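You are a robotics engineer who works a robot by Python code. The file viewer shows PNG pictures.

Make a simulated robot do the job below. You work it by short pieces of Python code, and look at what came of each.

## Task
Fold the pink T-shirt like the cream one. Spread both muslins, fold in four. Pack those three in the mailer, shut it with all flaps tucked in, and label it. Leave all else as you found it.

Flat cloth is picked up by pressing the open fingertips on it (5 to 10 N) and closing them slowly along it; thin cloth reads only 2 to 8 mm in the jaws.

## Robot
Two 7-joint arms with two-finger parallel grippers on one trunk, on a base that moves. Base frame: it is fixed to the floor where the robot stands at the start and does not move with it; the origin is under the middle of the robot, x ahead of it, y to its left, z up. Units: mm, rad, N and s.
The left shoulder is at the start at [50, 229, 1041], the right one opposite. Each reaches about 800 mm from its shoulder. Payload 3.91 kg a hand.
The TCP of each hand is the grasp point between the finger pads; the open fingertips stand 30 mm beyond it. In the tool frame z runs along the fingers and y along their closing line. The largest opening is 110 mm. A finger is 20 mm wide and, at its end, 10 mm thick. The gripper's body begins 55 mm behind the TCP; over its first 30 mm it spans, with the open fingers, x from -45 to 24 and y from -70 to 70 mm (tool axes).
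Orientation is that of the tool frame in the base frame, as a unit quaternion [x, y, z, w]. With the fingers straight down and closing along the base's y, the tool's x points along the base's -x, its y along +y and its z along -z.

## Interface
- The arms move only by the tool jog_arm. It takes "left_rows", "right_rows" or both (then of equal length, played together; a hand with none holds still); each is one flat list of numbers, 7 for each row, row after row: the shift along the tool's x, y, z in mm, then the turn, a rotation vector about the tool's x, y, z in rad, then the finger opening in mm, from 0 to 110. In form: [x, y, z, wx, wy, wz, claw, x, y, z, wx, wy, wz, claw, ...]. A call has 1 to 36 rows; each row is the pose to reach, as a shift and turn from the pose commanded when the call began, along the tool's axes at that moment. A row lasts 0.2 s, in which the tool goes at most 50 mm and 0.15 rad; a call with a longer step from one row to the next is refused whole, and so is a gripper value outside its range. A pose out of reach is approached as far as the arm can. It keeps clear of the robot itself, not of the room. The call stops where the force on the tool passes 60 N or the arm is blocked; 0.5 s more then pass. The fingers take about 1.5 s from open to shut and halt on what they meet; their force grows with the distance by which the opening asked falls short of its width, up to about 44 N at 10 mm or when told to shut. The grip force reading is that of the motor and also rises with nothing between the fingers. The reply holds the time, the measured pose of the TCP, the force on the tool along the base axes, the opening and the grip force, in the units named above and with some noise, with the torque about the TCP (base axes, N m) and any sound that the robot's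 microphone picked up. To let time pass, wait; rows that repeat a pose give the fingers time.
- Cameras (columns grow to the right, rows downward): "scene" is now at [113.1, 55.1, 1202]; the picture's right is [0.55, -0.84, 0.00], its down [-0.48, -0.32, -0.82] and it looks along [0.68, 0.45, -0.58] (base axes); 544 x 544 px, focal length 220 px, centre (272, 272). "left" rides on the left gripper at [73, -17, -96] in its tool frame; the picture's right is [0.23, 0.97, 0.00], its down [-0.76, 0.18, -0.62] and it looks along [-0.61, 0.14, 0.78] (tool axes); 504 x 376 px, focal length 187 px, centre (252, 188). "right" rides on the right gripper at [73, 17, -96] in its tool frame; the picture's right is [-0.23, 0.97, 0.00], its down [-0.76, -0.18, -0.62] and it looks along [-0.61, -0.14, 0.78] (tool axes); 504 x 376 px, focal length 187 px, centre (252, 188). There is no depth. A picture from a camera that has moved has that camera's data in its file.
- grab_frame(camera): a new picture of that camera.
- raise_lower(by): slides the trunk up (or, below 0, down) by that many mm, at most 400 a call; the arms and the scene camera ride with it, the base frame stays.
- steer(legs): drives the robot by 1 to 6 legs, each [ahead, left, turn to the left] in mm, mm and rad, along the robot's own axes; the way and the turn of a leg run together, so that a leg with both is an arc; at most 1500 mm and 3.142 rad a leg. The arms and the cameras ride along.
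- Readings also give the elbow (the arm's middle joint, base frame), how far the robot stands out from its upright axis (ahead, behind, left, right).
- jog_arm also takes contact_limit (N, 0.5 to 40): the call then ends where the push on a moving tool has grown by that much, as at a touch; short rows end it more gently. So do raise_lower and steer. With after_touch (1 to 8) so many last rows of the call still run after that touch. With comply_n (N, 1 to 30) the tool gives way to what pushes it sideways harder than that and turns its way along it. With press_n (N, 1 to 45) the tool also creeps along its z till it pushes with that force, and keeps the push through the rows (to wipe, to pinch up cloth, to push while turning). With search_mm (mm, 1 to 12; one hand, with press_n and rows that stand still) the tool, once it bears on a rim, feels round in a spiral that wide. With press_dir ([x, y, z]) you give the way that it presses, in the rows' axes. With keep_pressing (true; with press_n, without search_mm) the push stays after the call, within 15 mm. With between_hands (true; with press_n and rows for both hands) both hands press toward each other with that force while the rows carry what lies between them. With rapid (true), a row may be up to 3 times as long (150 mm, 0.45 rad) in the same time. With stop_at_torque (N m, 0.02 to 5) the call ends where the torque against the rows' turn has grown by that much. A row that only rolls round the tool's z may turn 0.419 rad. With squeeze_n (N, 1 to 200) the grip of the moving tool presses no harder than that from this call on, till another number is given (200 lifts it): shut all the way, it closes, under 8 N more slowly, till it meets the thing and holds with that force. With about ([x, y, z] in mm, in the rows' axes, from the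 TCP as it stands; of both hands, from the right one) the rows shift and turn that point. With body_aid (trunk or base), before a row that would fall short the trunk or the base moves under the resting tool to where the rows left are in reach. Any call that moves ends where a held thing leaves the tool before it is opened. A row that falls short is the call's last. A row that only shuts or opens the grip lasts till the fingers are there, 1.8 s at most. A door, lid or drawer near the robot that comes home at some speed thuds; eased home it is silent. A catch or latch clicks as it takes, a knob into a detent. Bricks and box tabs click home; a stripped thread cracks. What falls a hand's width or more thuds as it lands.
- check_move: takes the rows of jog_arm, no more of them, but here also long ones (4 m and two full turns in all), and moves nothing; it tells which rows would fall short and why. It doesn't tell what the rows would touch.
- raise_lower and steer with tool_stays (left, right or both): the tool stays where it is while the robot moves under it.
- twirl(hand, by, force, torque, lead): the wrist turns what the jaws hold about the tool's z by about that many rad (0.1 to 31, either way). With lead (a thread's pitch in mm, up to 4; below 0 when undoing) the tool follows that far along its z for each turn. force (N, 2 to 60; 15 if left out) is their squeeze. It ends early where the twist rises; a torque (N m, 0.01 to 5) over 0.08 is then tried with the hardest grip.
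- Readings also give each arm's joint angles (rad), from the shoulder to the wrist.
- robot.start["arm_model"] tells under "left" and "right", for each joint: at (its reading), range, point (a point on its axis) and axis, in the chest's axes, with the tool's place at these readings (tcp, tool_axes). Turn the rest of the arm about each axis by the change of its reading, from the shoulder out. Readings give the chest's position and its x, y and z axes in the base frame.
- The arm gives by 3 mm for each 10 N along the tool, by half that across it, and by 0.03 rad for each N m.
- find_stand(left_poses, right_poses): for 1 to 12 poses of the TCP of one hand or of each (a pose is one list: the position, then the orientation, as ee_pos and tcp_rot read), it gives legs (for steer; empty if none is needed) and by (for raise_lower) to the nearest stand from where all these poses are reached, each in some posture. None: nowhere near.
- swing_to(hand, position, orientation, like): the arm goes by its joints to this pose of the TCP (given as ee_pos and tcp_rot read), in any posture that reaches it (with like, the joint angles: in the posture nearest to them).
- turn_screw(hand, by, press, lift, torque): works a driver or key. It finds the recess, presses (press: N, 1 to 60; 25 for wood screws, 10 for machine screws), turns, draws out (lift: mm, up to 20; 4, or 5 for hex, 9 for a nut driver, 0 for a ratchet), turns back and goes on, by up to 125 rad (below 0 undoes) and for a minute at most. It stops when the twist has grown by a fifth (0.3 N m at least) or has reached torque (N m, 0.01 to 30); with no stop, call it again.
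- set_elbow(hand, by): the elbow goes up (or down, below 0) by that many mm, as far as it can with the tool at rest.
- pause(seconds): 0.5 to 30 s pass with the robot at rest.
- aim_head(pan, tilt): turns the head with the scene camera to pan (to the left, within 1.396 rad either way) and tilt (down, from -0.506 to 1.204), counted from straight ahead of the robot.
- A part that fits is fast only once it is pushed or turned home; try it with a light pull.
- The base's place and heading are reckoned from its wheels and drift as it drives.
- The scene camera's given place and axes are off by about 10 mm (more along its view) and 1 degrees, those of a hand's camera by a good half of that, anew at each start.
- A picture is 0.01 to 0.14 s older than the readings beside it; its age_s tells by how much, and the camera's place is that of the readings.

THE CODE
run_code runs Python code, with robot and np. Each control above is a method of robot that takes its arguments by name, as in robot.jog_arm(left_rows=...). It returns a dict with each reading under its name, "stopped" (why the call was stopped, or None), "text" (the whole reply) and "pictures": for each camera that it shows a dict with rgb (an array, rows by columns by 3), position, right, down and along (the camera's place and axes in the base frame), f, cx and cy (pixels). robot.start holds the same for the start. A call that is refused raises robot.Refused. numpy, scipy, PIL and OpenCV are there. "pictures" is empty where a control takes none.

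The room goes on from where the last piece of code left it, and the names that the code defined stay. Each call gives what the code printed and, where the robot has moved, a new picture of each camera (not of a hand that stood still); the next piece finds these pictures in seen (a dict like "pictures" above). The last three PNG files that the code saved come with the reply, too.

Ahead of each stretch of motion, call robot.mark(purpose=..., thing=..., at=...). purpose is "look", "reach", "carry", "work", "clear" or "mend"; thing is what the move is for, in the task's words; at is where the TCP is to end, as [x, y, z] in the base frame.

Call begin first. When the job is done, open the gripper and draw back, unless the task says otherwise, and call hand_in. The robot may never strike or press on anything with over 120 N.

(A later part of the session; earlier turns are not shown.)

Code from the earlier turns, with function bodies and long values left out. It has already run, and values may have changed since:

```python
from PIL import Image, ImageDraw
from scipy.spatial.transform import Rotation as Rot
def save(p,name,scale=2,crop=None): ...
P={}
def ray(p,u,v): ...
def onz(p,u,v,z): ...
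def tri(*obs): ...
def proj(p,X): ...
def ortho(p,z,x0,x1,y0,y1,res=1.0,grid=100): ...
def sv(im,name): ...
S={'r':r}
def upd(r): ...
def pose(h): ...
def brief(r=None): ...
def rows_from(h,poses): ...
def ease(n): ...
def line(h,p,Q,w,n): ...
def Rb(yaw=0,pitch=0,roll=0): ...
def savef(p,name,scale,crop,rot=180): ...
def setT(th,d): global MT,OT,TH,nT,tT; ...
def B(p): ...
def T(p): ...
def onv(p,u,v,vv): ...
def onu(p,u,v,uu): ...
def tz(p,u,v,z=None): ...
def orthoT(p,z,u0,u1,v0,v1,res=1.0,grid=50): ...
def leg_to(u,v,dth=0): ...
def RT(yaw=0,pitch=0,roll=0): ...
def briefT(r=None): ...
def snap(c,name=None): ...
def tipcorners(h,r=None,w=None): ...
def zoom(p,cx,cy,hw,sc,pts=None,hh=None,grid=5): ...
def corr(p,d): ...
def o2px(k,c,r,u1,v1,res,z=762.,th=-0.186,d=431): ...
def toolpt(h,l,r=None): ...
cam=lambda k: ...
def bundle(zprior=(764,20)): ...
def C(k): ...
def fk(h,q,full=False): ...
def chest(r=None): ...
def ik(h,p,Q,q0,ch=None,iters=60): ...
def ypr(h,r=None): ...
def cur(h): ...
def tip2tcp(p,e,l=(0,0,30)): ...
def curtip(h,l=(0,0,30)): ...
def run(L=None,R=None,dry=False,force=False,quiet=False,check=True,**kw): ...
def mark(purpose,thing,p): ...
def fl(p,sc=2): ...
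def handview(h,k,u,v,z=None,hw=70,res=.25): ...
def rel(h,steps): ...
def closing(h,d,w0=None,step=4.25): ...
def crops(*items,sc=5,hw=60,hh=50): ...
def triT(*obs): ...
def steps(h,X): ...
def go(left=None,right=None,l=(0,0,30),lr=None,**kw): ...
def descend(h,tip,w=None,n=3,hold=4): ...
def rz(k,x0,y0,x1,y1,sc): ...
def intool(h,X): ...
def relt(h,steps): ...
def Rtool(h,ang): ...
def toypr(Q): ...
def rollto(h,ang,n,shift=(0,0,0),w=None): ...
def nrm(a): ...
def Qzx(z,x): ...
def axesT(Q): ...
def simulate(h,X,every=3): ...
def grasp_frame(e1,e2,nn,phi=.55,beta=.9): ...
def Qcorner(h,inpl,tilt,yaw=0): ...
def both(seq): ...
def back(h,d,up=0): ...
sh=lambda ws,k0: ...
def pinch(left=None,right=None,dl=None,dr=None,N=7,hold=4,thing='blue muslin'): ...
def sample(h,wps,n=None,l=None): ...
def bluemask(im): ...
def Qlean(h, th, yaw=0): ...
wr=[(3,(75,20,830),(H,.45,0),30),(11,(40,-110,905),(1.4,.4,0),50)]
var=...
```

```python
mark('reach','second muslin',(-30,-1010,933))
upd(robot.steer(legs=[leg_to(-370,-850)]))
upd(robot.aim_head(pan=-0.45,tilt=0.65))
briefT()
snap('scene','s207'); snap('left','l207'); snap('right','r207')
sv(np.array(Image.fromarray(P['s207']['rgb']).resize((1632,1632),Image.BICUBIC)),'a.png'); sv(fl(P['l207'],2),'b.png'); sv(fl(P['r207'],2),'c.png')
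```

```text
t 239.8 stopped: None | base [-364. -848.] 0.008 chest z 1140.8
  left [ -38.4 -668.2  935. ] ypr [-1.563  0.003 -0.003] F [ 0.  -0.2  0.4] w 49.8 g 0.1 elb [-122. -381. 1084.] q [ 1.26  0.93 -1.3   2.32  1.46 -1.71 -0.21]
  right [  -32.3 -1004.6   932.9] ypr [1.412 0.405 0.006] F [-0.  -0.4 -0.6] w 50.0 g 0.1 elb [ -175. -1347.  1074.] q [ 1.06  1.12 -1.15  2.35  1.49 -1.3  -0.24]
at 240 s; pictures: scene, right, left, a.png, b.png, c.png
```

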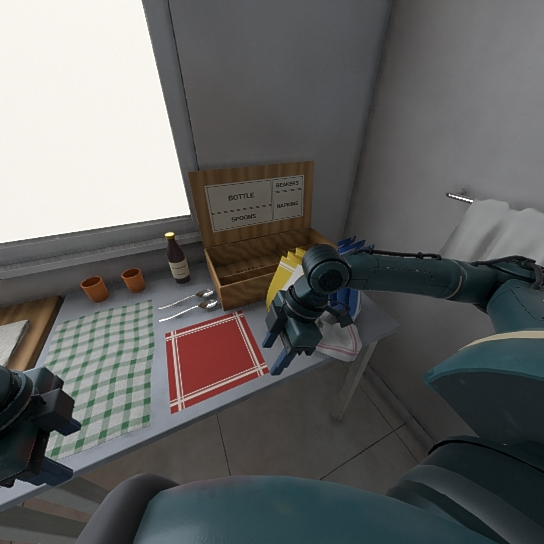

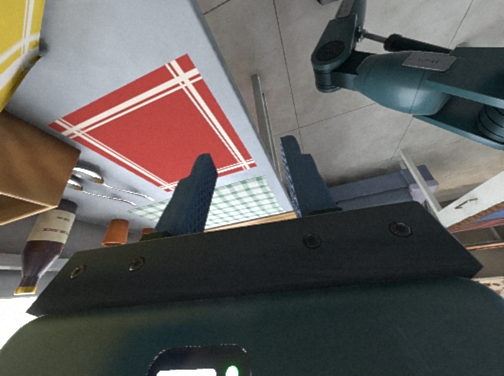

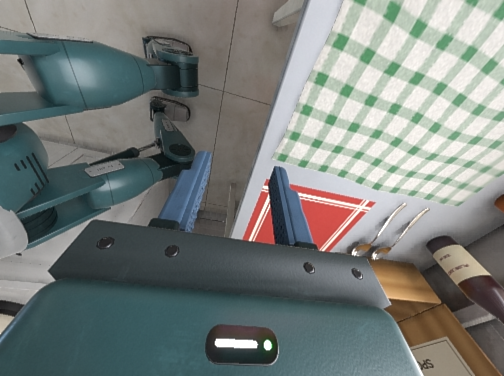

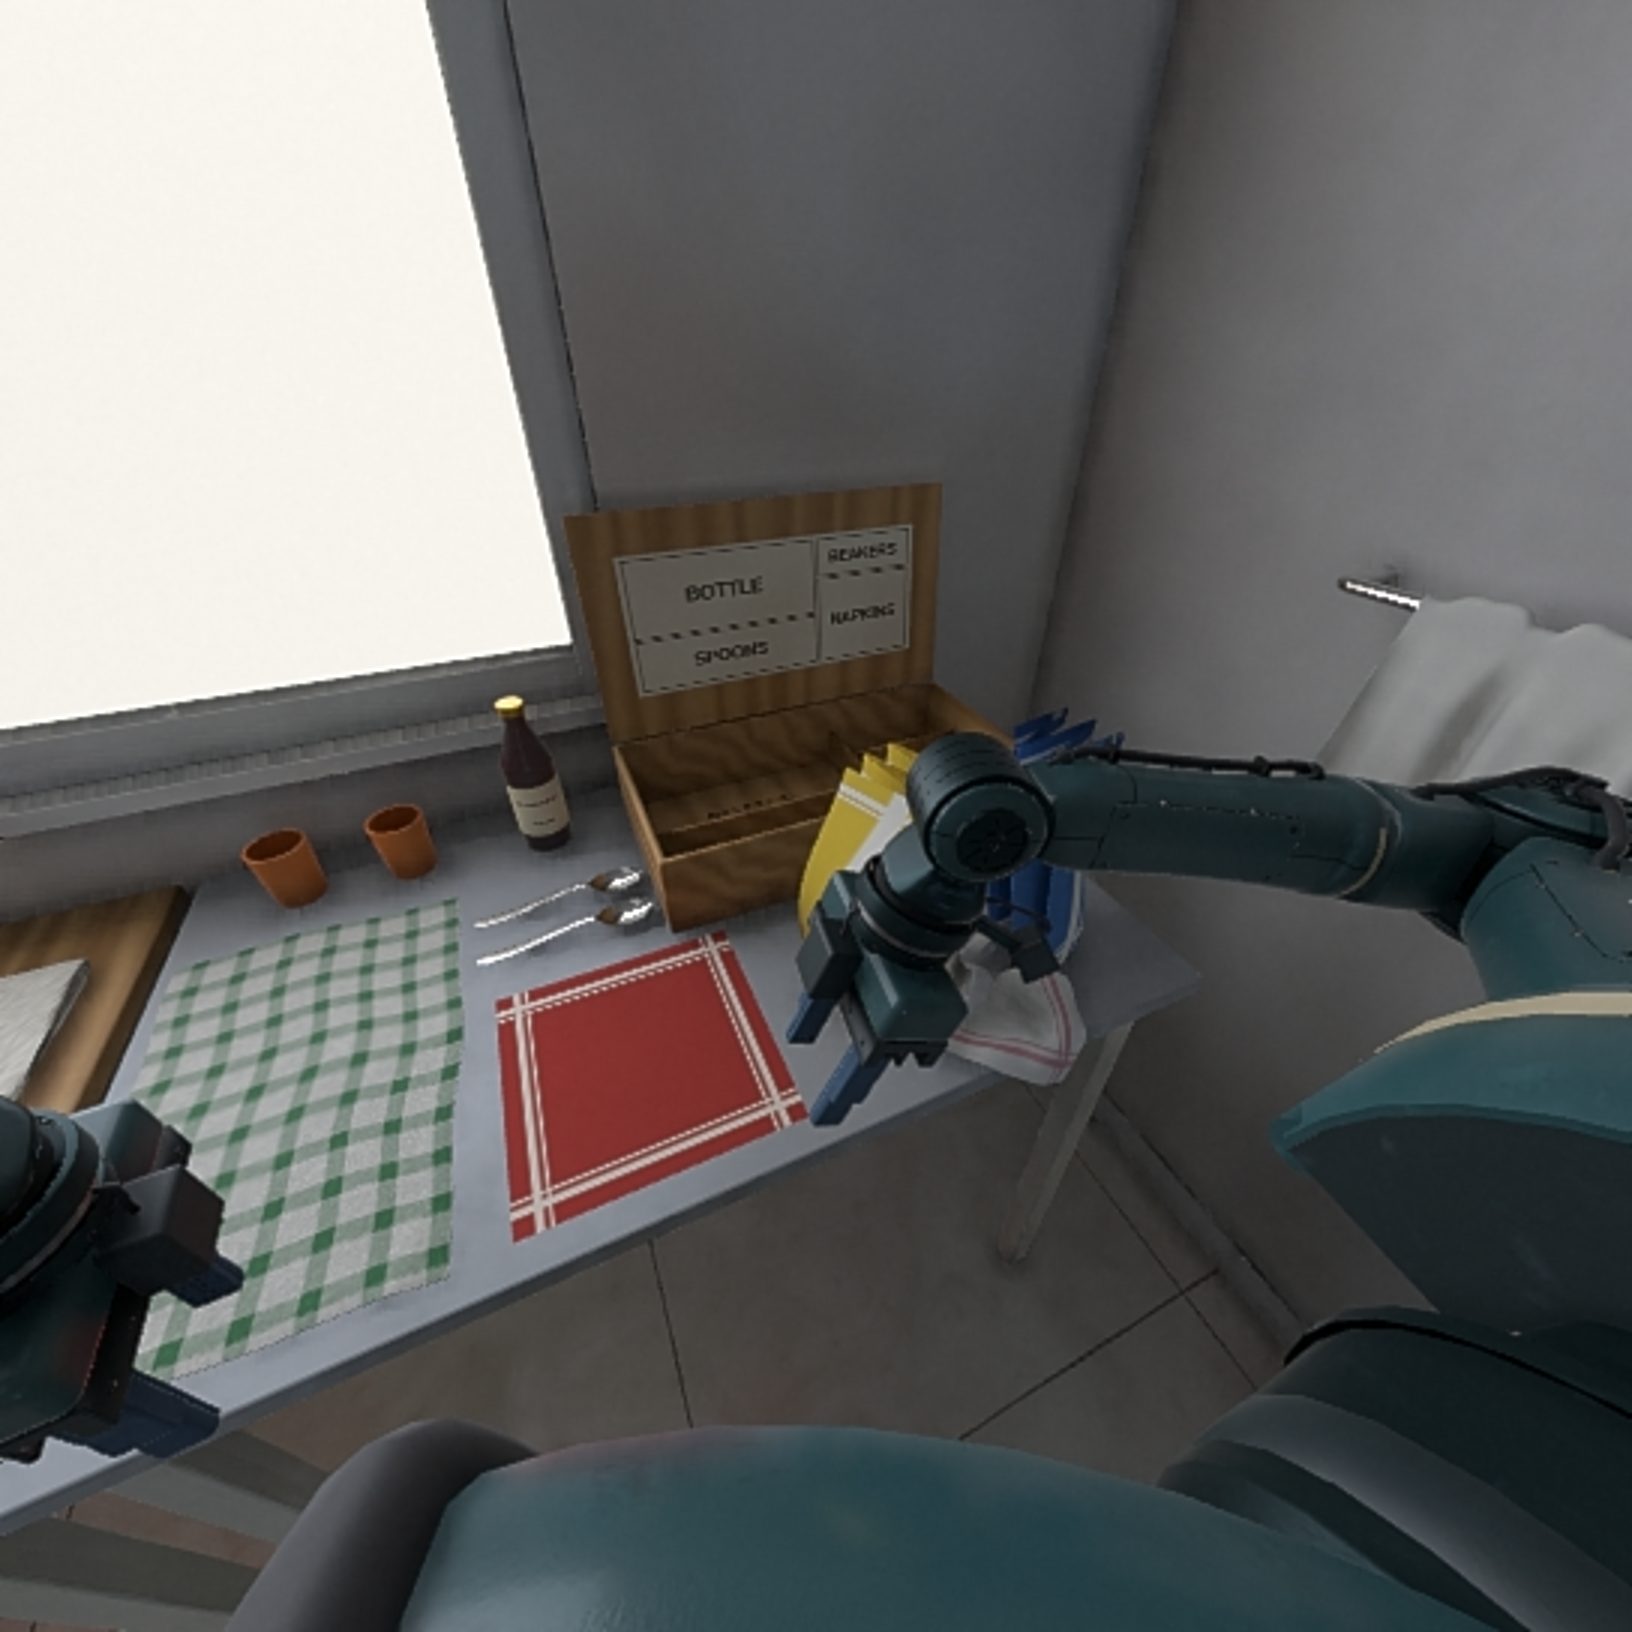

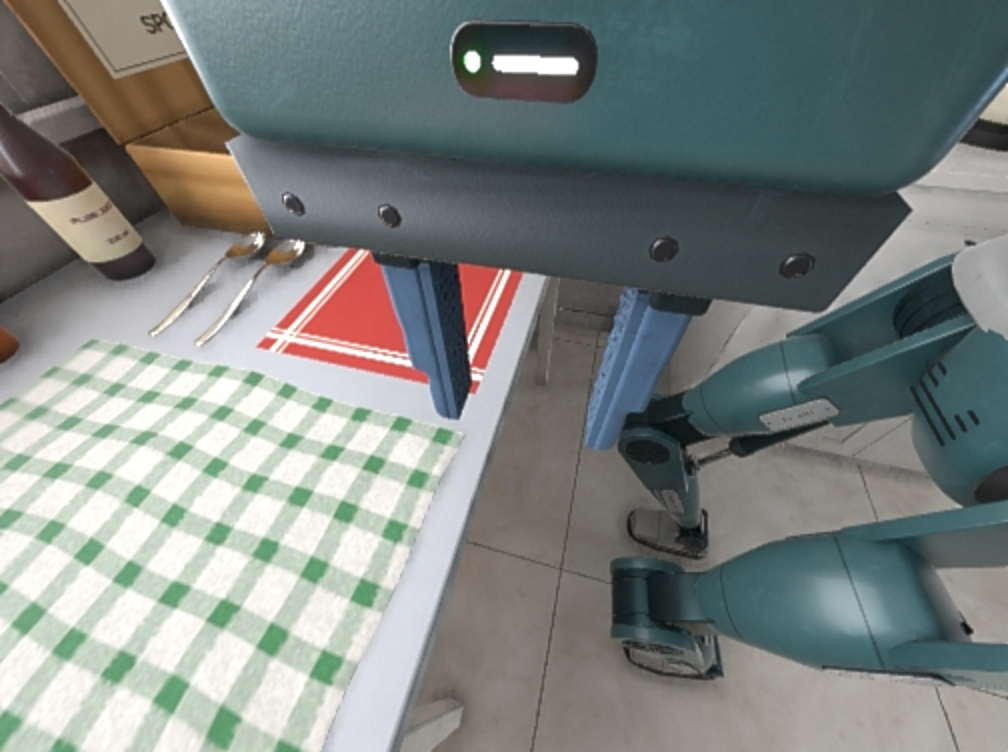

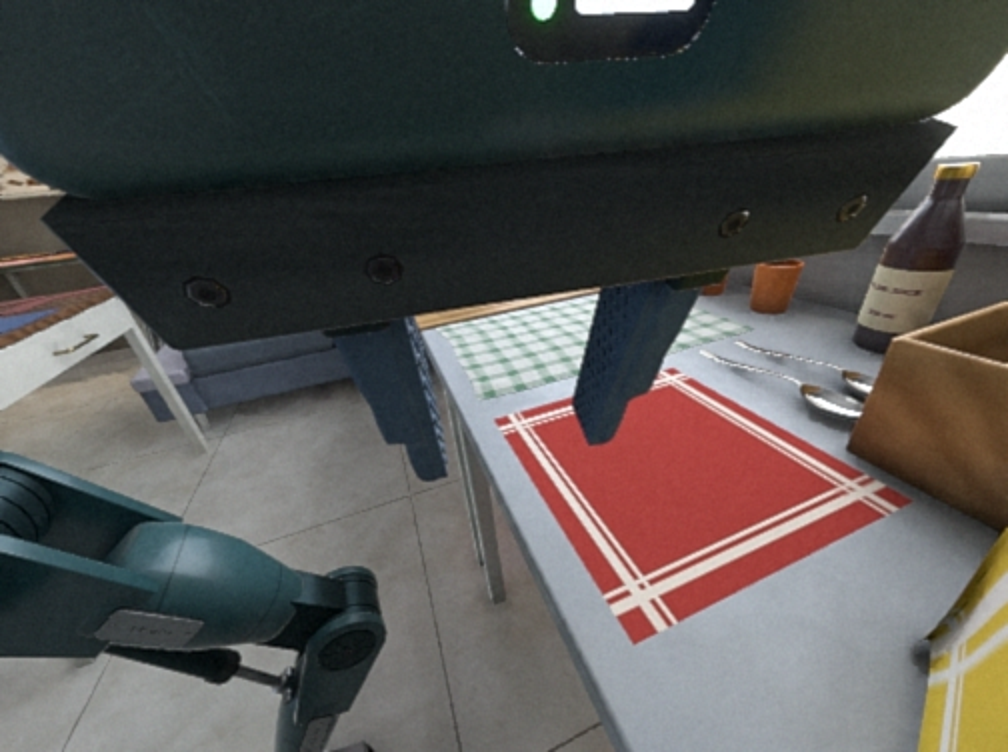

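```python
sv(zoom(P['s207'],335,335,45,11),'a.png')
sv(rz('r207',404,130,504,290,7),'b.png')
snap('right','r207b'); snap('scene','s207b')
acc=np.mean([robot.grab_frame(camera='right')['pictures']['right']['rgb'].astype(float) for _ in range(6)],0)
P['r207m']=dict(P['r207'],rgb=acc.astype(np.uint8))
sv(rz('r207m',424,180,504,290,10),'c.png')
```

```text
at 240 s; pictures: a.png, b.png, c.png
```

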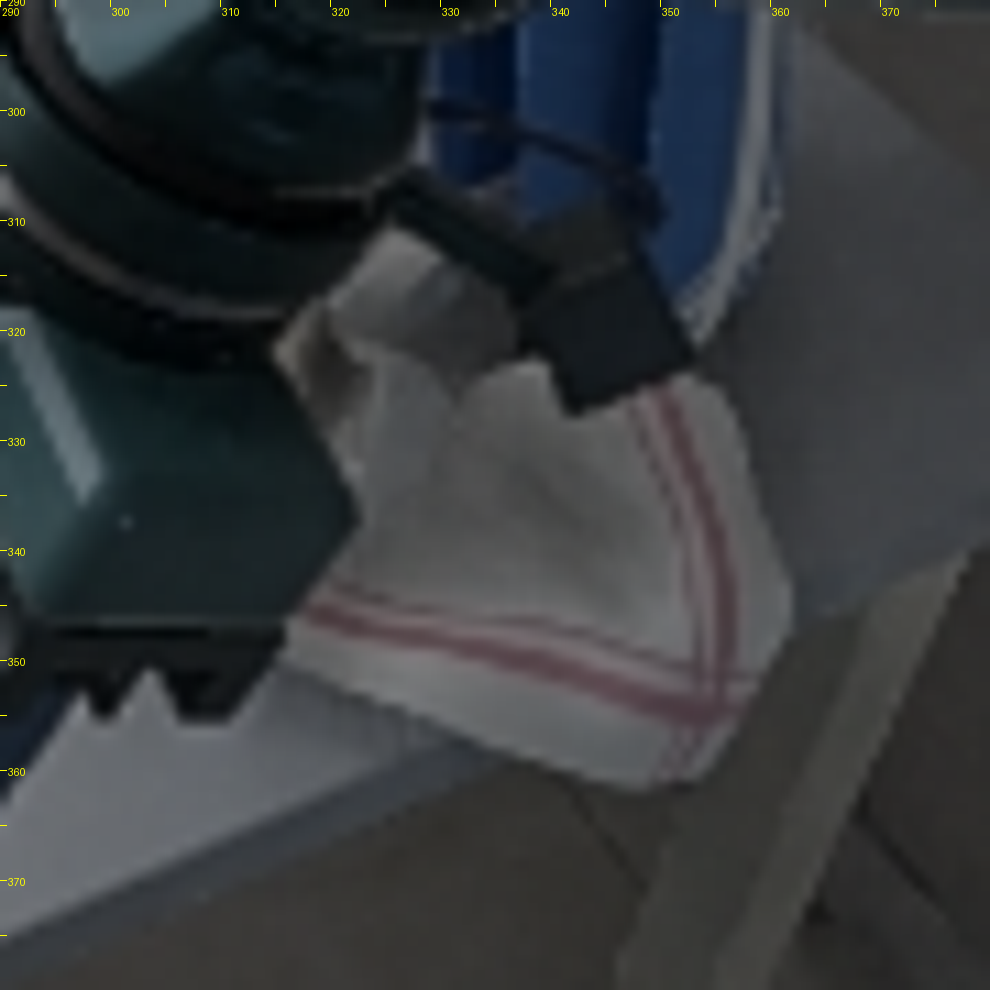

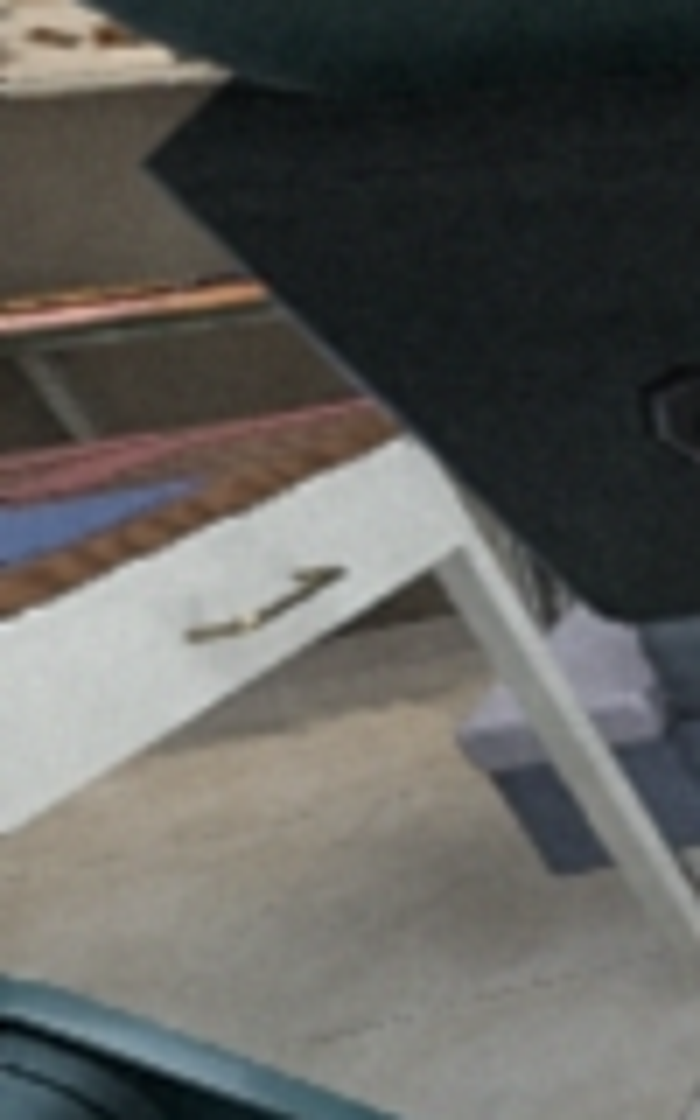

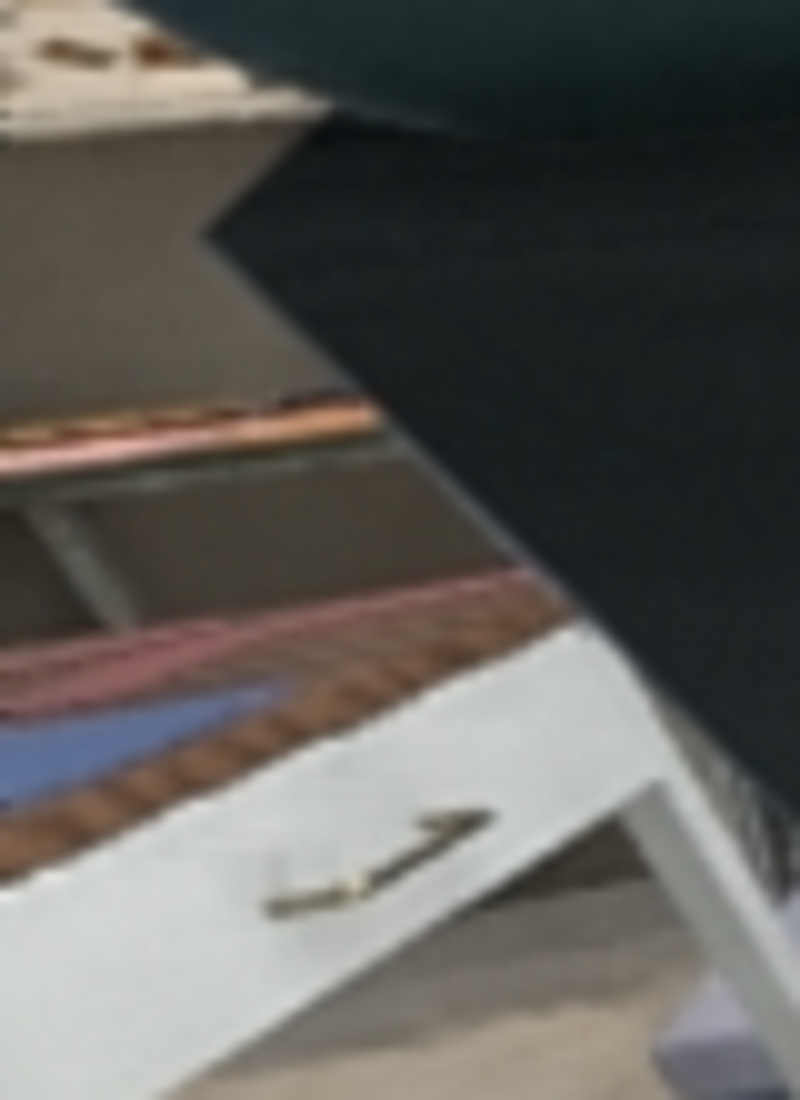

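```python
mark('look','second muslin',cur('right'))
upd(robot.aim_head(pan=1.39,tilt=0.3))
snap('scene','s208')
sv(np.array(Image.fromarray(P['s208']['rgb']).resize((1632,1632),Image.BICUBIC)),'a.png')
print(tz(C('r207'),402,152,0))
```

```text
[-973.21851917  703.33551054    0.        ]
at 242 s; pictures: scene, a.png
```

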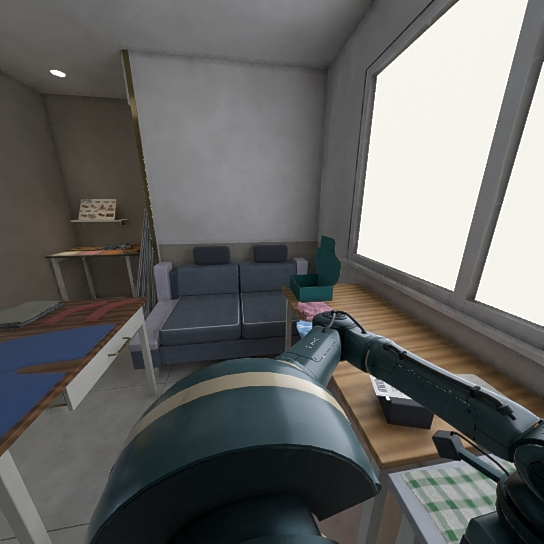

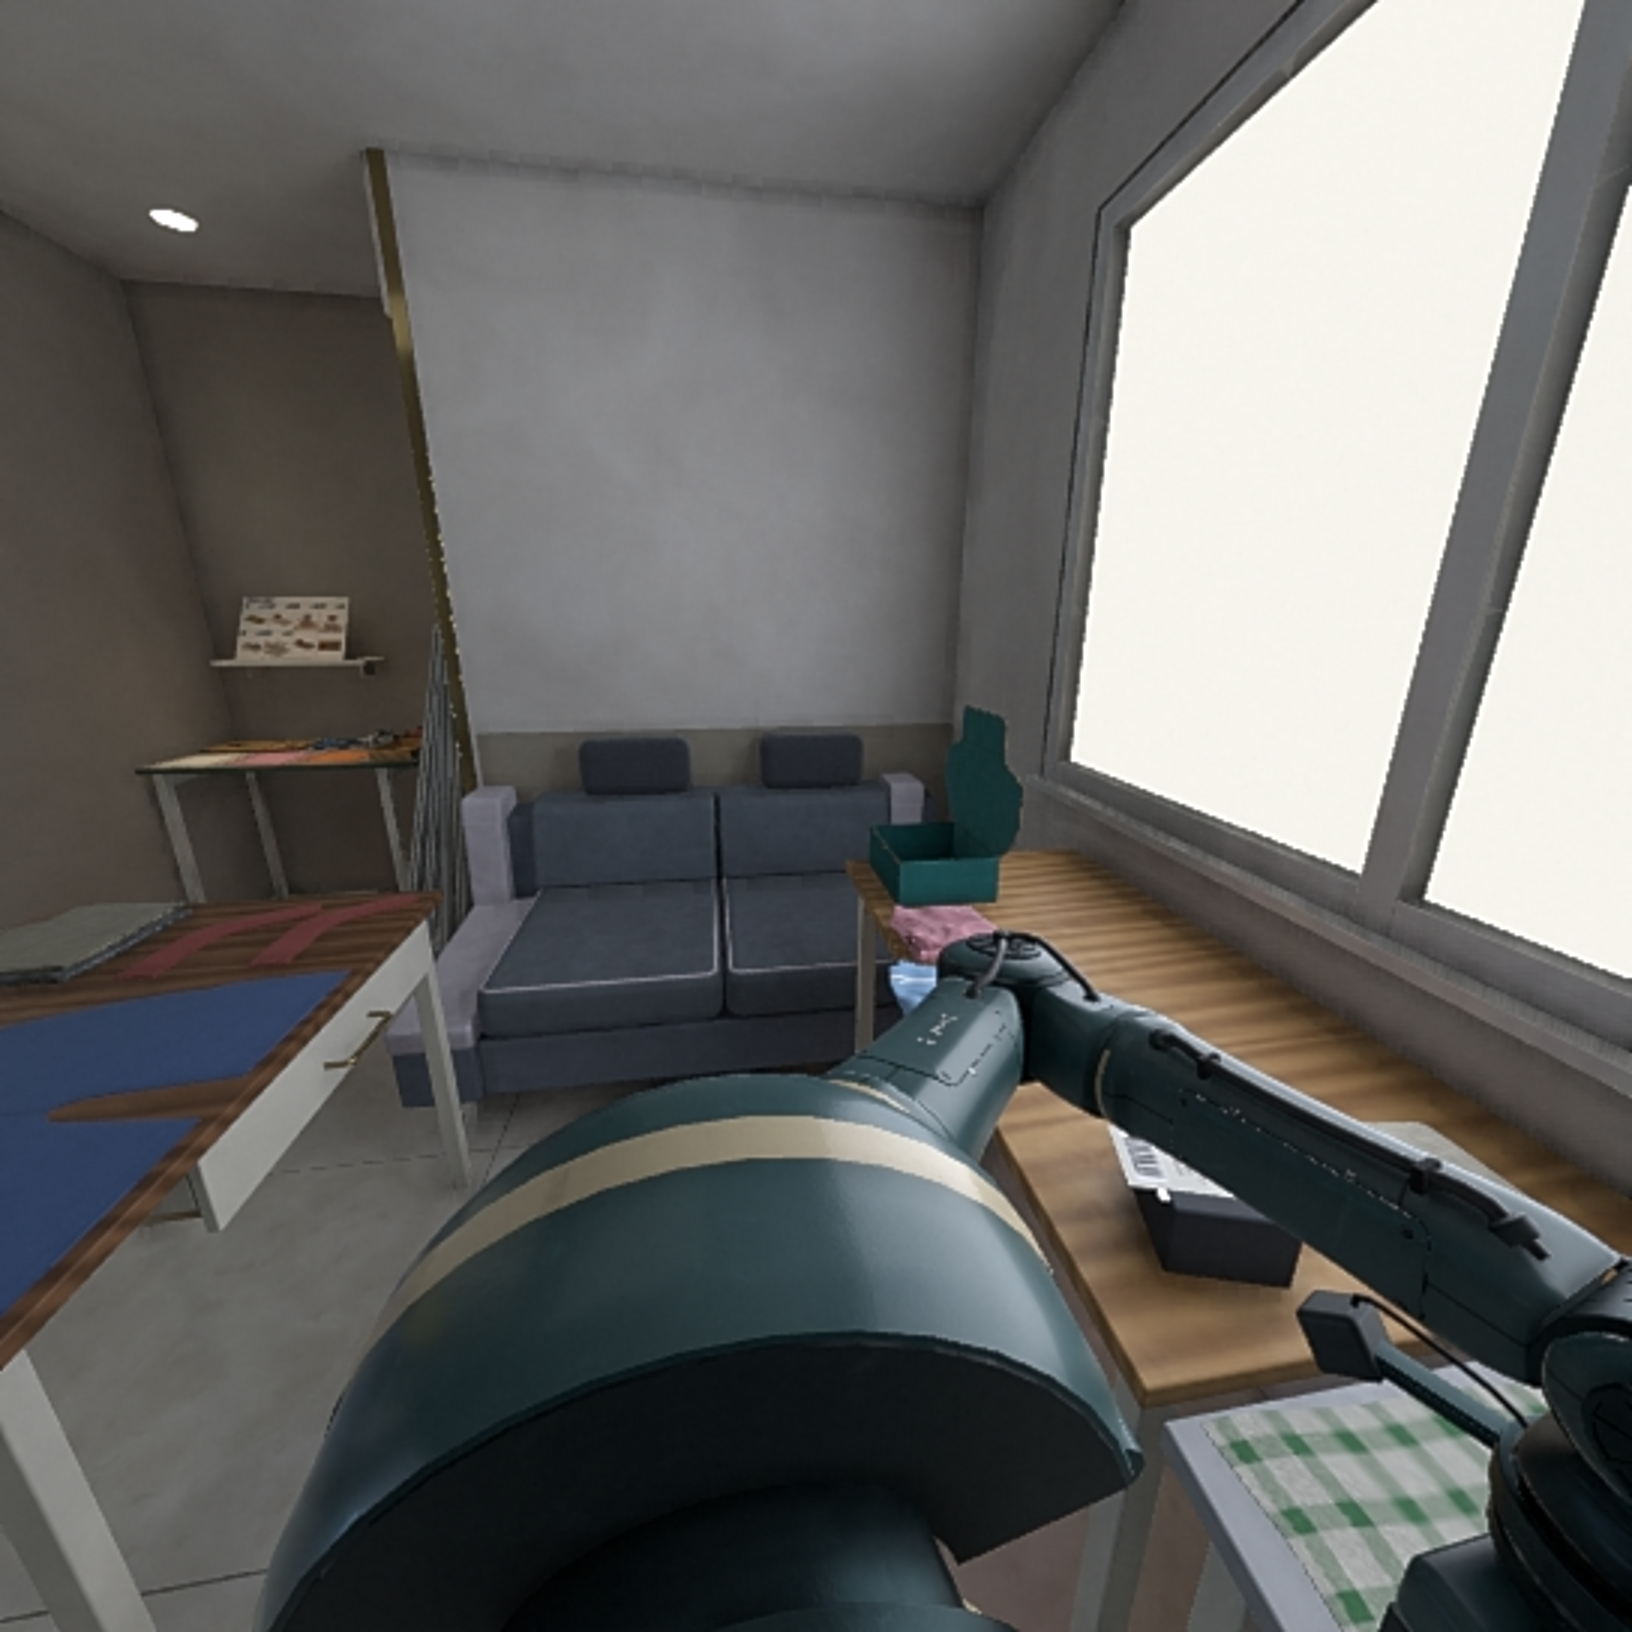

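```python
mark('look','white muslin',cur('right'))
upd(robot.aim_head(pan=-0.25,tilt=0.7))
snap('scene','s209')
sv(orthoT(C('s209'),762,-120,300,-1420,-940,.5,50),'a.png')
sv(zoom(P['s209'],385,345,50,10),'b.png')
for k,px in dict(a=(290,374),b=(336,356),c=(378,337)).items(): print(k,tz(C('s207'),*px,760).round())
print('desk',tz(C('s208'),146,299,750).round(),tz(C('s208'),0,452,750).round())
print('red',[tz(C('s207'),*px,760).round() for px in [(171,414),(269,373),(241,311),(166,333)]],[tz(C('r207'),*px,760).round() for px in [(504-317,376-322),(504-455,376-250)]])
print(triT(('s207',269,373),('r207',504-317,376-322)),triT(('s207',241,311),('r207',504-455,376-250)),triT(('s207',171,414),('r207',504-248,376-209),('l207',504-239,376-197)))
```

```text
a [   -8. -1056.   760.]
b [  -17. -1193.   760.]
c [  -21. -1344.   760.]
desk [-887.  679.  750.] [-911. -248.  750.]
red [array([  25., -773.,  760.]), array([   17., -1008.,   760.]), array([  250., -1013.,   760.]), array([ 262., -780.,  760.])] [array([   19., -1013.,   760.]), array([  253., -1014.,   760.])]
(array([   21.6, -1010.2,   751.6]), [0.3, 0.3]) (array([  251.4, -1013.7,   760.2]), [1.2, 1.2]) (array([  23.6, -773.2,  758.2]), [2.0, 1.2, 2.8])
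at 244 s; pictures: scene, a.png, b.png
```

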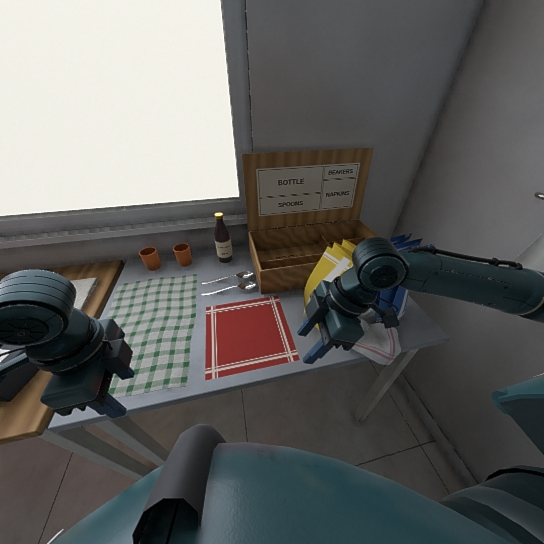

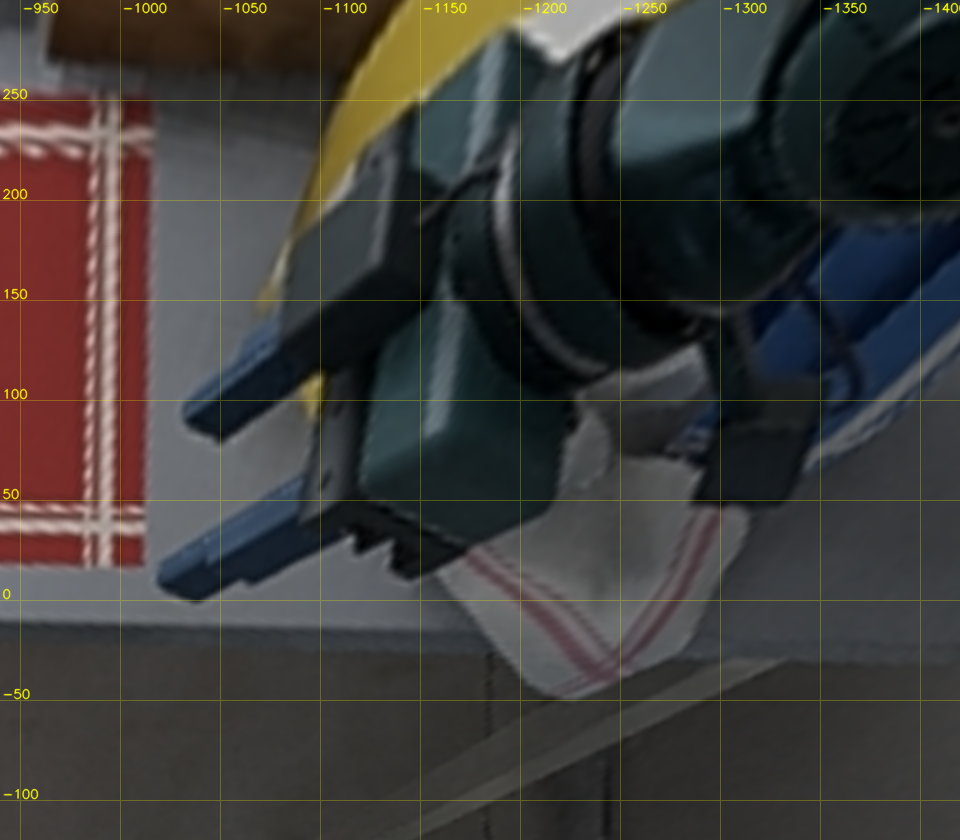

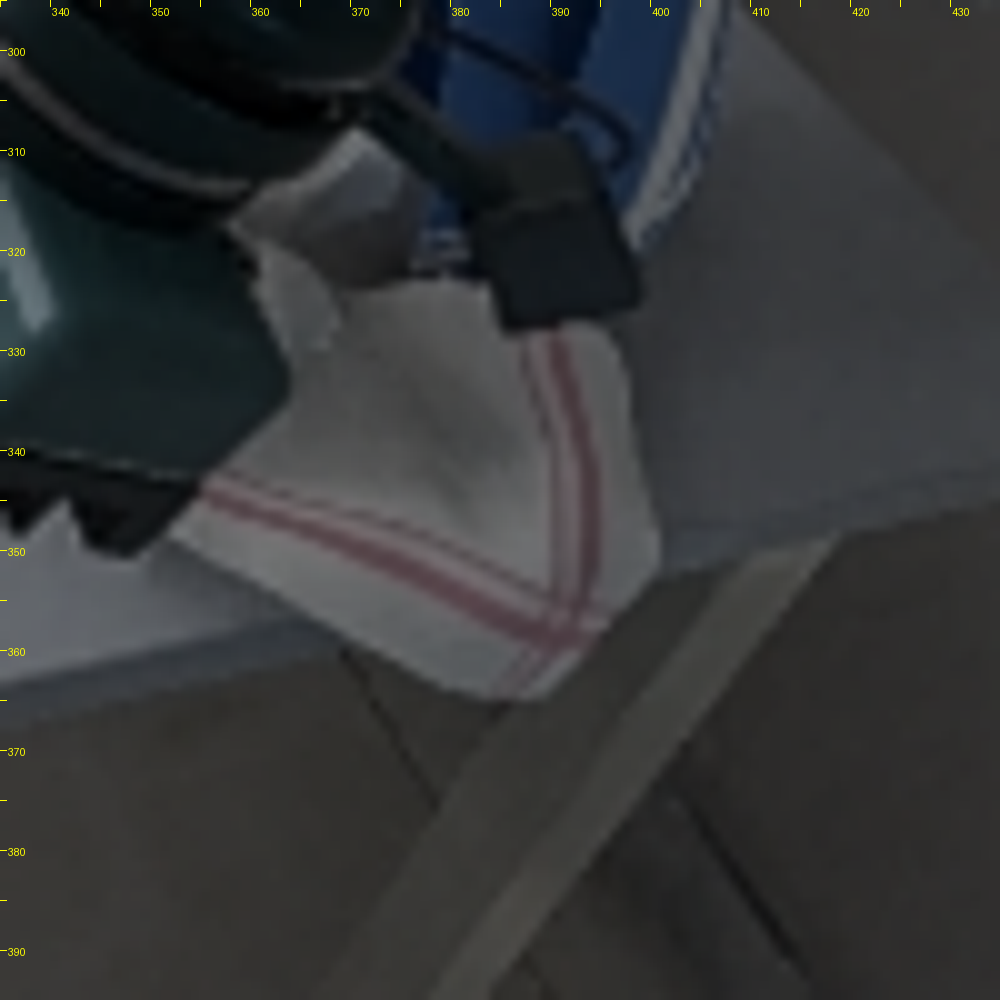

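```python
sv(rz('l207',0,90,230,330,4),'a.png')
for z in (760,780,800,820,850): print(z,tz(C('s206'),355.5,297,z).round(),tz(C('s24'),367.5,284,z).round(),tz(C('s206'),351.5,271.5,z).round(),tz(C('s206'),543,315,z).round())
for k in ('l205','l200','l207'):
    print(k,[proj(C(k),B(np.array(x,float))).round() for x in [(-380,-1260,0),(-380,-1260,780),(-900,-1280,0)]])
sv(rz('l200',0,150,200,330,5),'b.png')
```

```text
760 [ -393. -1290.   760.] [ -392. -1337.   760.] [ -395. -1735.   760.] [-1268. -1331.   760.]
780 [ -388. -1247.   780.] [ -385. -1278.   780.] [ -390. -1677.   780.] [-1232. -1286.   780.]
800 [ -383. -1205.   800.] [ -378. -1219.   800.] [ -384. -1618.   800.] [-1196. -1242.   800.]
820 [ -377. -1162.   820.] [ -372. -1161.   820.] [ -379. -1560.   820.] [-1161. -1198.   820.]
850 [ -369. -1098.   850.] [ -362. -1073.   850.] [ -371. -1473.   850.] [-1107. -1132.   850.]
l205 [array([168., 240.]), array([121., 353.]), array([106., 233.])]
l200 [array([154., 237.]), array([ 96., 356.]), array([ 89., 230.])]
l207 [array([174., 157.]), array([ 90., 287.]), array([ 83., 142.])]
at 244 s; pictures: a.png, b.png
```

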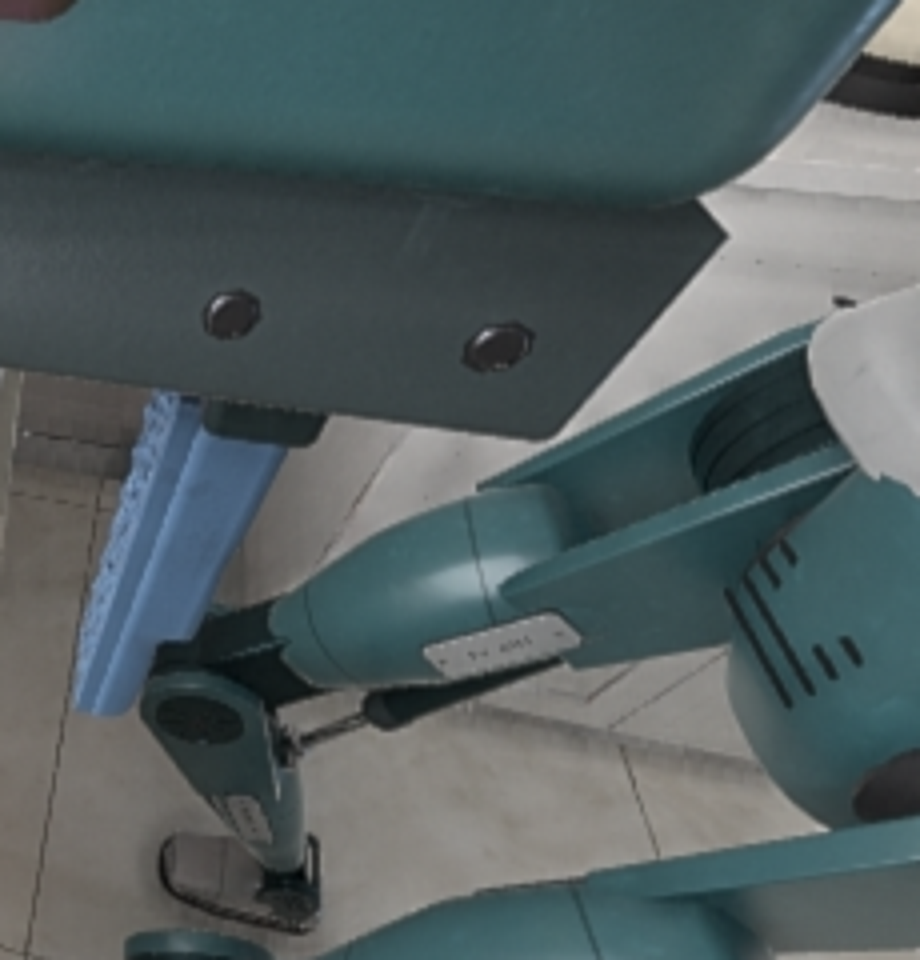

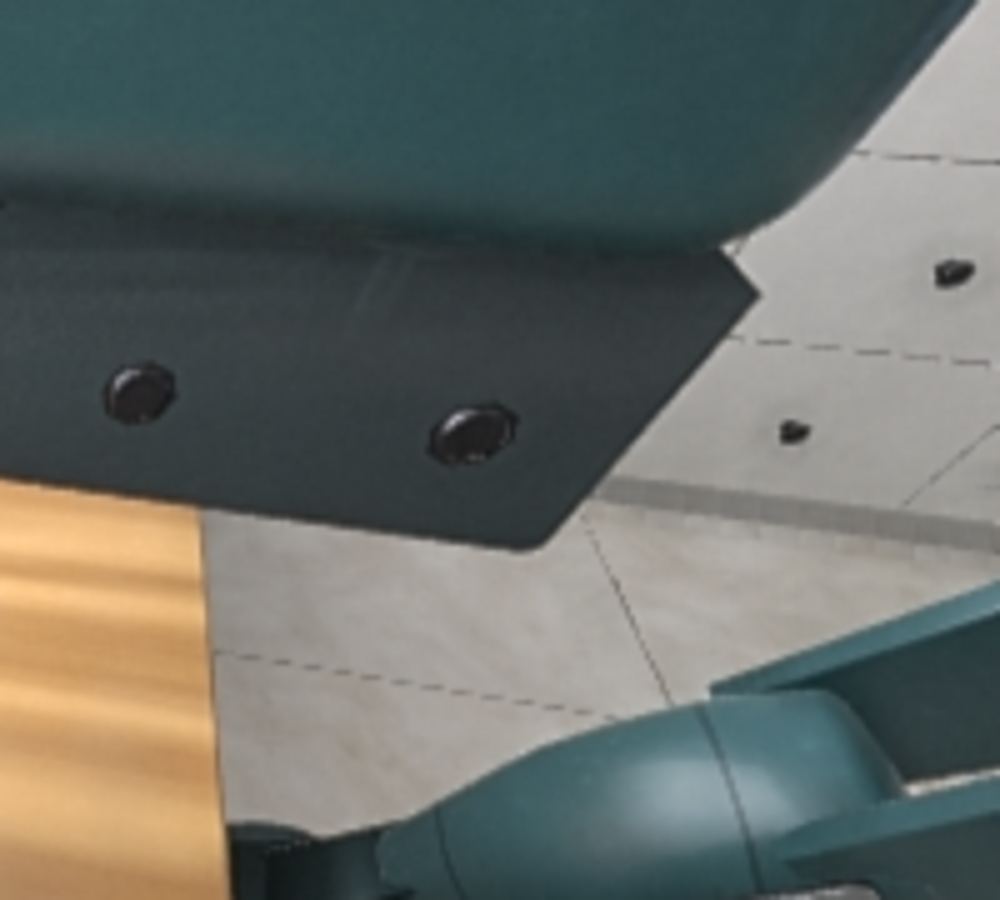

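```python
print(curtip('right'))
for yaw,th in ((0,1.35),(-.25,1.35),(-.45,1.35)):
    Q=Qlean('right',th,yaw); z=Q.apply([0,0,1])@MT
    tip=np.array([-25,-1243,748.]); pre=tip-70*z+[0,0,0]
    wp_=[(4,(-60,-1100,870),Qlean('right',.5,yaw*.4),60),(8,pre+[0,20,30],Qlean('right',th-.25,yaw),70),(11,pre,Q,70),(14,tip,Q,70)]
    print(yaw,th); go(None,wp_,dry=True); simulate('right',sample('right',wp_,l=(0,0,30)),every=4)
```

```text
[ -30.63777029 -992.90214944  905.32911847]
0 1.35
right max step 31.6 0.145
right hand would fall short: row 4, 5, 6, 7, 8, 9, 10, 11, 12, 13, 14, 15, 16, 17, 18, 19, 20, 21 (row 4: joint 4 at its end (1 is at the shoulder); short by 22.0 mm and 0.14 rad; another posture of the arm reaches the last pose; with body_aid the robot looks for a place from which the rows are in reach)
r 4 tcp [  -74. -1100.   896.] err 73 0.11 q [ 0.64  1.29 -0.99  2.41  0.84 -1.32 -0.46] elb [ -242. -1369.  1065.] wr [  -80. -1117.  1044.]
r 8 tcp [ -120. -1223.   807.] err 0 0.0 q [-0.04  1.65 -1.44  2.29 -1.2  -1.14  0.85] elb [ -309. -1387.  1144.] wr [ -289. -1223.   893.]
r 12 tcp [ -105. -1243.   763.] err 0 0.0 q [-0.04  1.41 -1.45  1.95 -1.43 -1.31  1.01] elb [ -312. -1379.  1071.] wr [ -290. -1243.   805.]
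r 14 tcp [  -54. -1243.   755.] err 0 0.0 q [ 0.05  1.36 -1.39  1.89 -1.36 -1.17  1.  ] elb [ -304. -1376.  1058.] wr [ -240. -1243.   796.]
-0.25 1.35
right max step 27.7 0.142
right hand would fall short: row 4, 5, 6, 7, 8, 9, 10, 11, 12, 13, 14, 15, 16, 17, 18, 19, 20, 21 (row 4: joint 4 at its end (1 is at the shoulder); short by 22.0 mm and 0.14 rad; another posture of the arm reaches the last pose; with body_aid the robot looks for a place from which the rows are in reach)
r 4 tcp [  -74. -1099.   896.] err 74 0.11 q [ 0.67  1.2  -1.01  2.41  0.78 -1.46 -0.33] elb [ -224. -1359.  1047.] wr [  -78. -1097.  1044.]
r 8 tcp [ -117. -1199.   807.] err 0 0.0 q [-0.46  1.45 -0.95  2.39 -0.96 -1.35  0.61] elb [ -325. -1382.  1088.] wr [ -281. -1158.   893.]
r 12 tcp [ -102. -1226.   763.] err 0 0.0 q [-0.44  1.24 -0.96  2.04 -1.26 -1.36  0.77] elb [ -350. -1365.  1032.] wr [ -282. -1180.   805.]
r 14 tcp [  -53. -1236.   755.] err 0 0.0 q [-0.33  1.21 -0.91  1.97 -1.19 -1.22  0.75] elb [ -340. -1361.  1019.] wr [ -233. -1190.   796.]
-0.45 1.35
right max step 24.8 0.142
right hand would fall short: row 4, 5, 6, 7, 8, 9, 10, 11, 12, 13, 14, 15, 16, 17, 18, 19, 20, 21 (row 4: joint 4 at its end (1 is at the shoulder); short by 23.0 mm and 0.14 rad; another posture of the arm reaches the last pose; with body_aid the robot looks for a place from which the rows are in reach)
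r 4 tcp [  -74. -1097.   896.] err 73 0.11 q [ 0.69  1.14 -1.04  2.41  0.75 -1.57 -0.22] elb [ -210. -1350.  1035.] wr [  -77. -1081.  1044.]
r 8 tcp [ -111. -1182.   807.] err 0 0.0 q [-0.36  1.24 -0.96  2.41 -0.84 -1.53  0.43] elb [ -342. -1365.  1028.] wr [ -263. -1108.   893.]
r 12 tcp [  -97. -1212.   763.] err 0 0.0 q [-0.35  1.11 -0.99  2.08 -1.13 -1.51  0.62] elb [ -353. -1347.   994.] wr [ -264. -1131.   805.]
r 14 tcp [  -51. -1230.   755.] err 0 0.0 q [-0.25  1.1  -0.94  1.99 -1.04 -1.39  0.61] elb [ -339. -1346.   989.] wr [ -218. -1150.   796.]
at 244 s; pictures: scene
```

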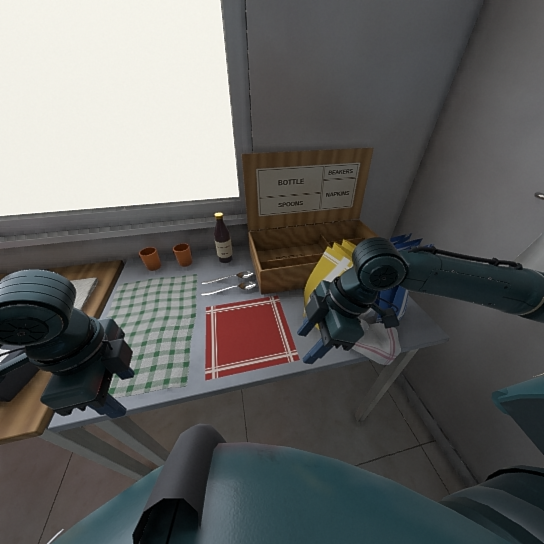

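```python
def Qr(d,roll=0,h='right'):
    # fingers along d (table frame); camera to the outer side; closing in the vertical plane through u
    d=nrm(np.array(d,float)); return Qzx(d,[0,-1,0] if h=='right' else [0,1,0])*Rot.from_rotvec([0,0,roll])
Qg=Qlean('right',1.35,-.2); zg=Qg.apply([0,0,1])@MT
pre=np.array([-25,-1243,746.])-78*zg
wp_=[(4,(-62,-1110,835),Qr((.08,.42,-.9)),56),(8,(-92,-1190,775),Qr((.45,.33,-.83)),62),(12,(-103,-1220,762),Qr((.83,.05,-.55)),70),(15,pre,Qg,70)]
go(None,wp_,dry=True); simulate('right',sample('right',wp_,l=(0,0,30)),every=2)
```

```text
right max step 35.1 0.145
every row is in reach
r 2 tcp [  -44. -1052.   906.] err 0 0.0 q [ 0.95  1.33 -1.16  2.36  1.52 -1.15 -0.51] elb [ -232. -1373.  1094.] wr [  -56. -1130.  1079.]
r 4 tcp [  -64. -1123.   862.] err 0 0.0 q [ 0.8   1.58 -1.24  2.3   1.59 -0.9  -0.97] elb [ -295. -1387.  1134.] wr [  -80. -1203.  1034.]
r 6 tcp [  -86. -1168.   826.] err 0 0.0 q [ 0.69  1.74 -1.37  2.29  1.48 -0.57 -1.16] elb [ -329. -1386.  1168.] wr [ -128. -1242.   996.]
r 8 tcp [ -105. -1200.   800.] err 0 0.0 q [ 0.83  1.82 -1.78  2.29  0.78 -0.2  -0.78] elb [ -358. -1382.  1178.] wr [ -191. -1263.   958.]
r 10 tcp [ -119. -1215.   788.] err 0 0.0 q [ 1.41  1.96 -2.47  2.29 -0.48 -0.24  0.15] elb [ -418. -1369.  1142.] wr [ -244. -1255.   925.]
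r 12 tcp [ -128. -1222.   779.] err 0 0.0 q [ 1.04  1.67 -2.47  2.24 -1.19 -0.92  0.82] elb [ -334. -1386.  1136.] wr [ -286. -1231.   883.]
r 14 tcp [ -129. -1222.   771.] err 0 0.0 q [ 0.78  1.3  -2.44  2.11 -1.15 -1.63  0.92] elb [ -255. -1372.  1062.] wr [ -309. -1194.   825.]
r 15 tcp [ -128. -1222.   770.] err 0 0.0 q [ 0.74  1.23 -2.41  2.07 -1.13 -1.75  0.93] elb [ -244. -1364.  1044.] wr [ -310. -1185.   811.]
at 244 s; pictures: scene
```

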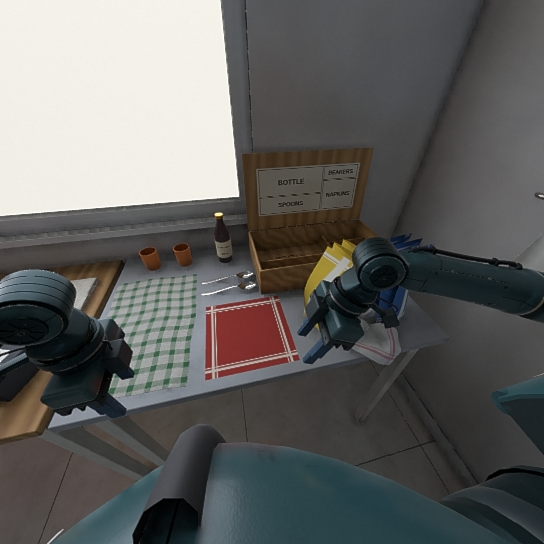

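```python
pre=np.array([-25,-1243,746.])-58*zg
wp_=[(4,(-62,-1135,832),Qr((.08,.28,-.95)),56),(8,(-85,-1225,772),Qr((.42,.08,-.9)),62),(12,(-90,-1240,756),Qr((.8,-.1,-.6)),70),(15,pre,Qg,70)]
simulate('right',sample('right',wp_,l=(0,0,30)),every=2)
mark('reach','white muslin',pre-30*zg)
r=go(None,wp_)
if r:
    snap('scene','s210'); snap('right','r210')
    sv(fl(P['r210'],2),'a.png'); sv(zoom(P['s210'],385,345,60,8),'b.png')
```

```text
r 2 tcp [  -45. -1061.   905.] err 0 0.0 q [ 0.97  1.32 -1.17  2.36  1.49 -1.21 -0.5 ] elb [ -230. -1372.  1095.] wr [  -56. -1128.  1082.]
r 4 tcp [  -64. -1143.   861.] err 0 0.0 q [ 0.84  1.58 -1.25  2.32  1.46 -1.02 -0.86] elb [ -294. -1387.  1134.] wr [  -80. -1197.  1042.]
r 6 tcp [  -82. -1196.   826.] err 0 0.0 q [ 0.74  1.73 -1.37  2.32  1.2  -0.75 -0.89] elb [ -328. -1386.  1165.] wr [ -123. -1232.  1008.]
r 8 tcp [  -98. -1227.   799.] err 0 0.0 q [ 0.73  1.79 -1.63  2.35  0.5  -0.53 -0.43] elb [ -345. -1383.  1177.] wr [ -178. -1243.   971.]
r 10 tcp [ -107. -1235.   784.] err 0 0.0 q [ 0.99  1.77 -2.1   2.35 -0.34 -0.63  0.19] elb [ -355. -1384.  1157.] wr [ -225. -1231.   934.]
r 12 tcp [ -114. -1237.   774.] err 0 0.0 q [ 1.05  1.63 -2.41  2.27 -0.9  -1.    0.64] elb [ -322. -1387.  1130.] wr [ -265. -1218.   887.]
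r 14 tcp [ -111. -1229.   767.] err 0 0.0 q [ 0.85  1.29 -2.46  2.09 -1.08 -1.6   0.91] elb [ -247. -1370.  1064.] wr [ -290. -1196.   823.]
r 15 tcp [ -109. -1226.   765.] err 0 0.0 q [ 0.8   1.21 -2.43  2.04 -1.08 -1.72  0.95] elb [ -236. -1362.  1046.] wr [ -291. -1189.   807.]
t 248.6 stopped: None | base [-364. -848.] 0.008 chest z 1140.5
  left [ -38.4 -668.2  935. ] ypr [-1.563  0.003 -0.003] F [-0.1 -0.4  0.6] w 49.8 g 0.1 elb [-122. -381. 1084.] q [ 1.26  0.92 -1.29  2.32  1.46 -1.71 -0.21]
  right [ -109.  -1225.7   765.4] ypr [ 1.367  0.004 -1.353] F [-0.6 -0.2 -0.8] w 70.0 g 0.1 elb [ -267. -1369.  1046.] q [ 0.54  1.28 -2.12  2.04 -1.15 -1.62  0.9 ]
at 249 s; pictures: scene, right, a.png, b.png
```

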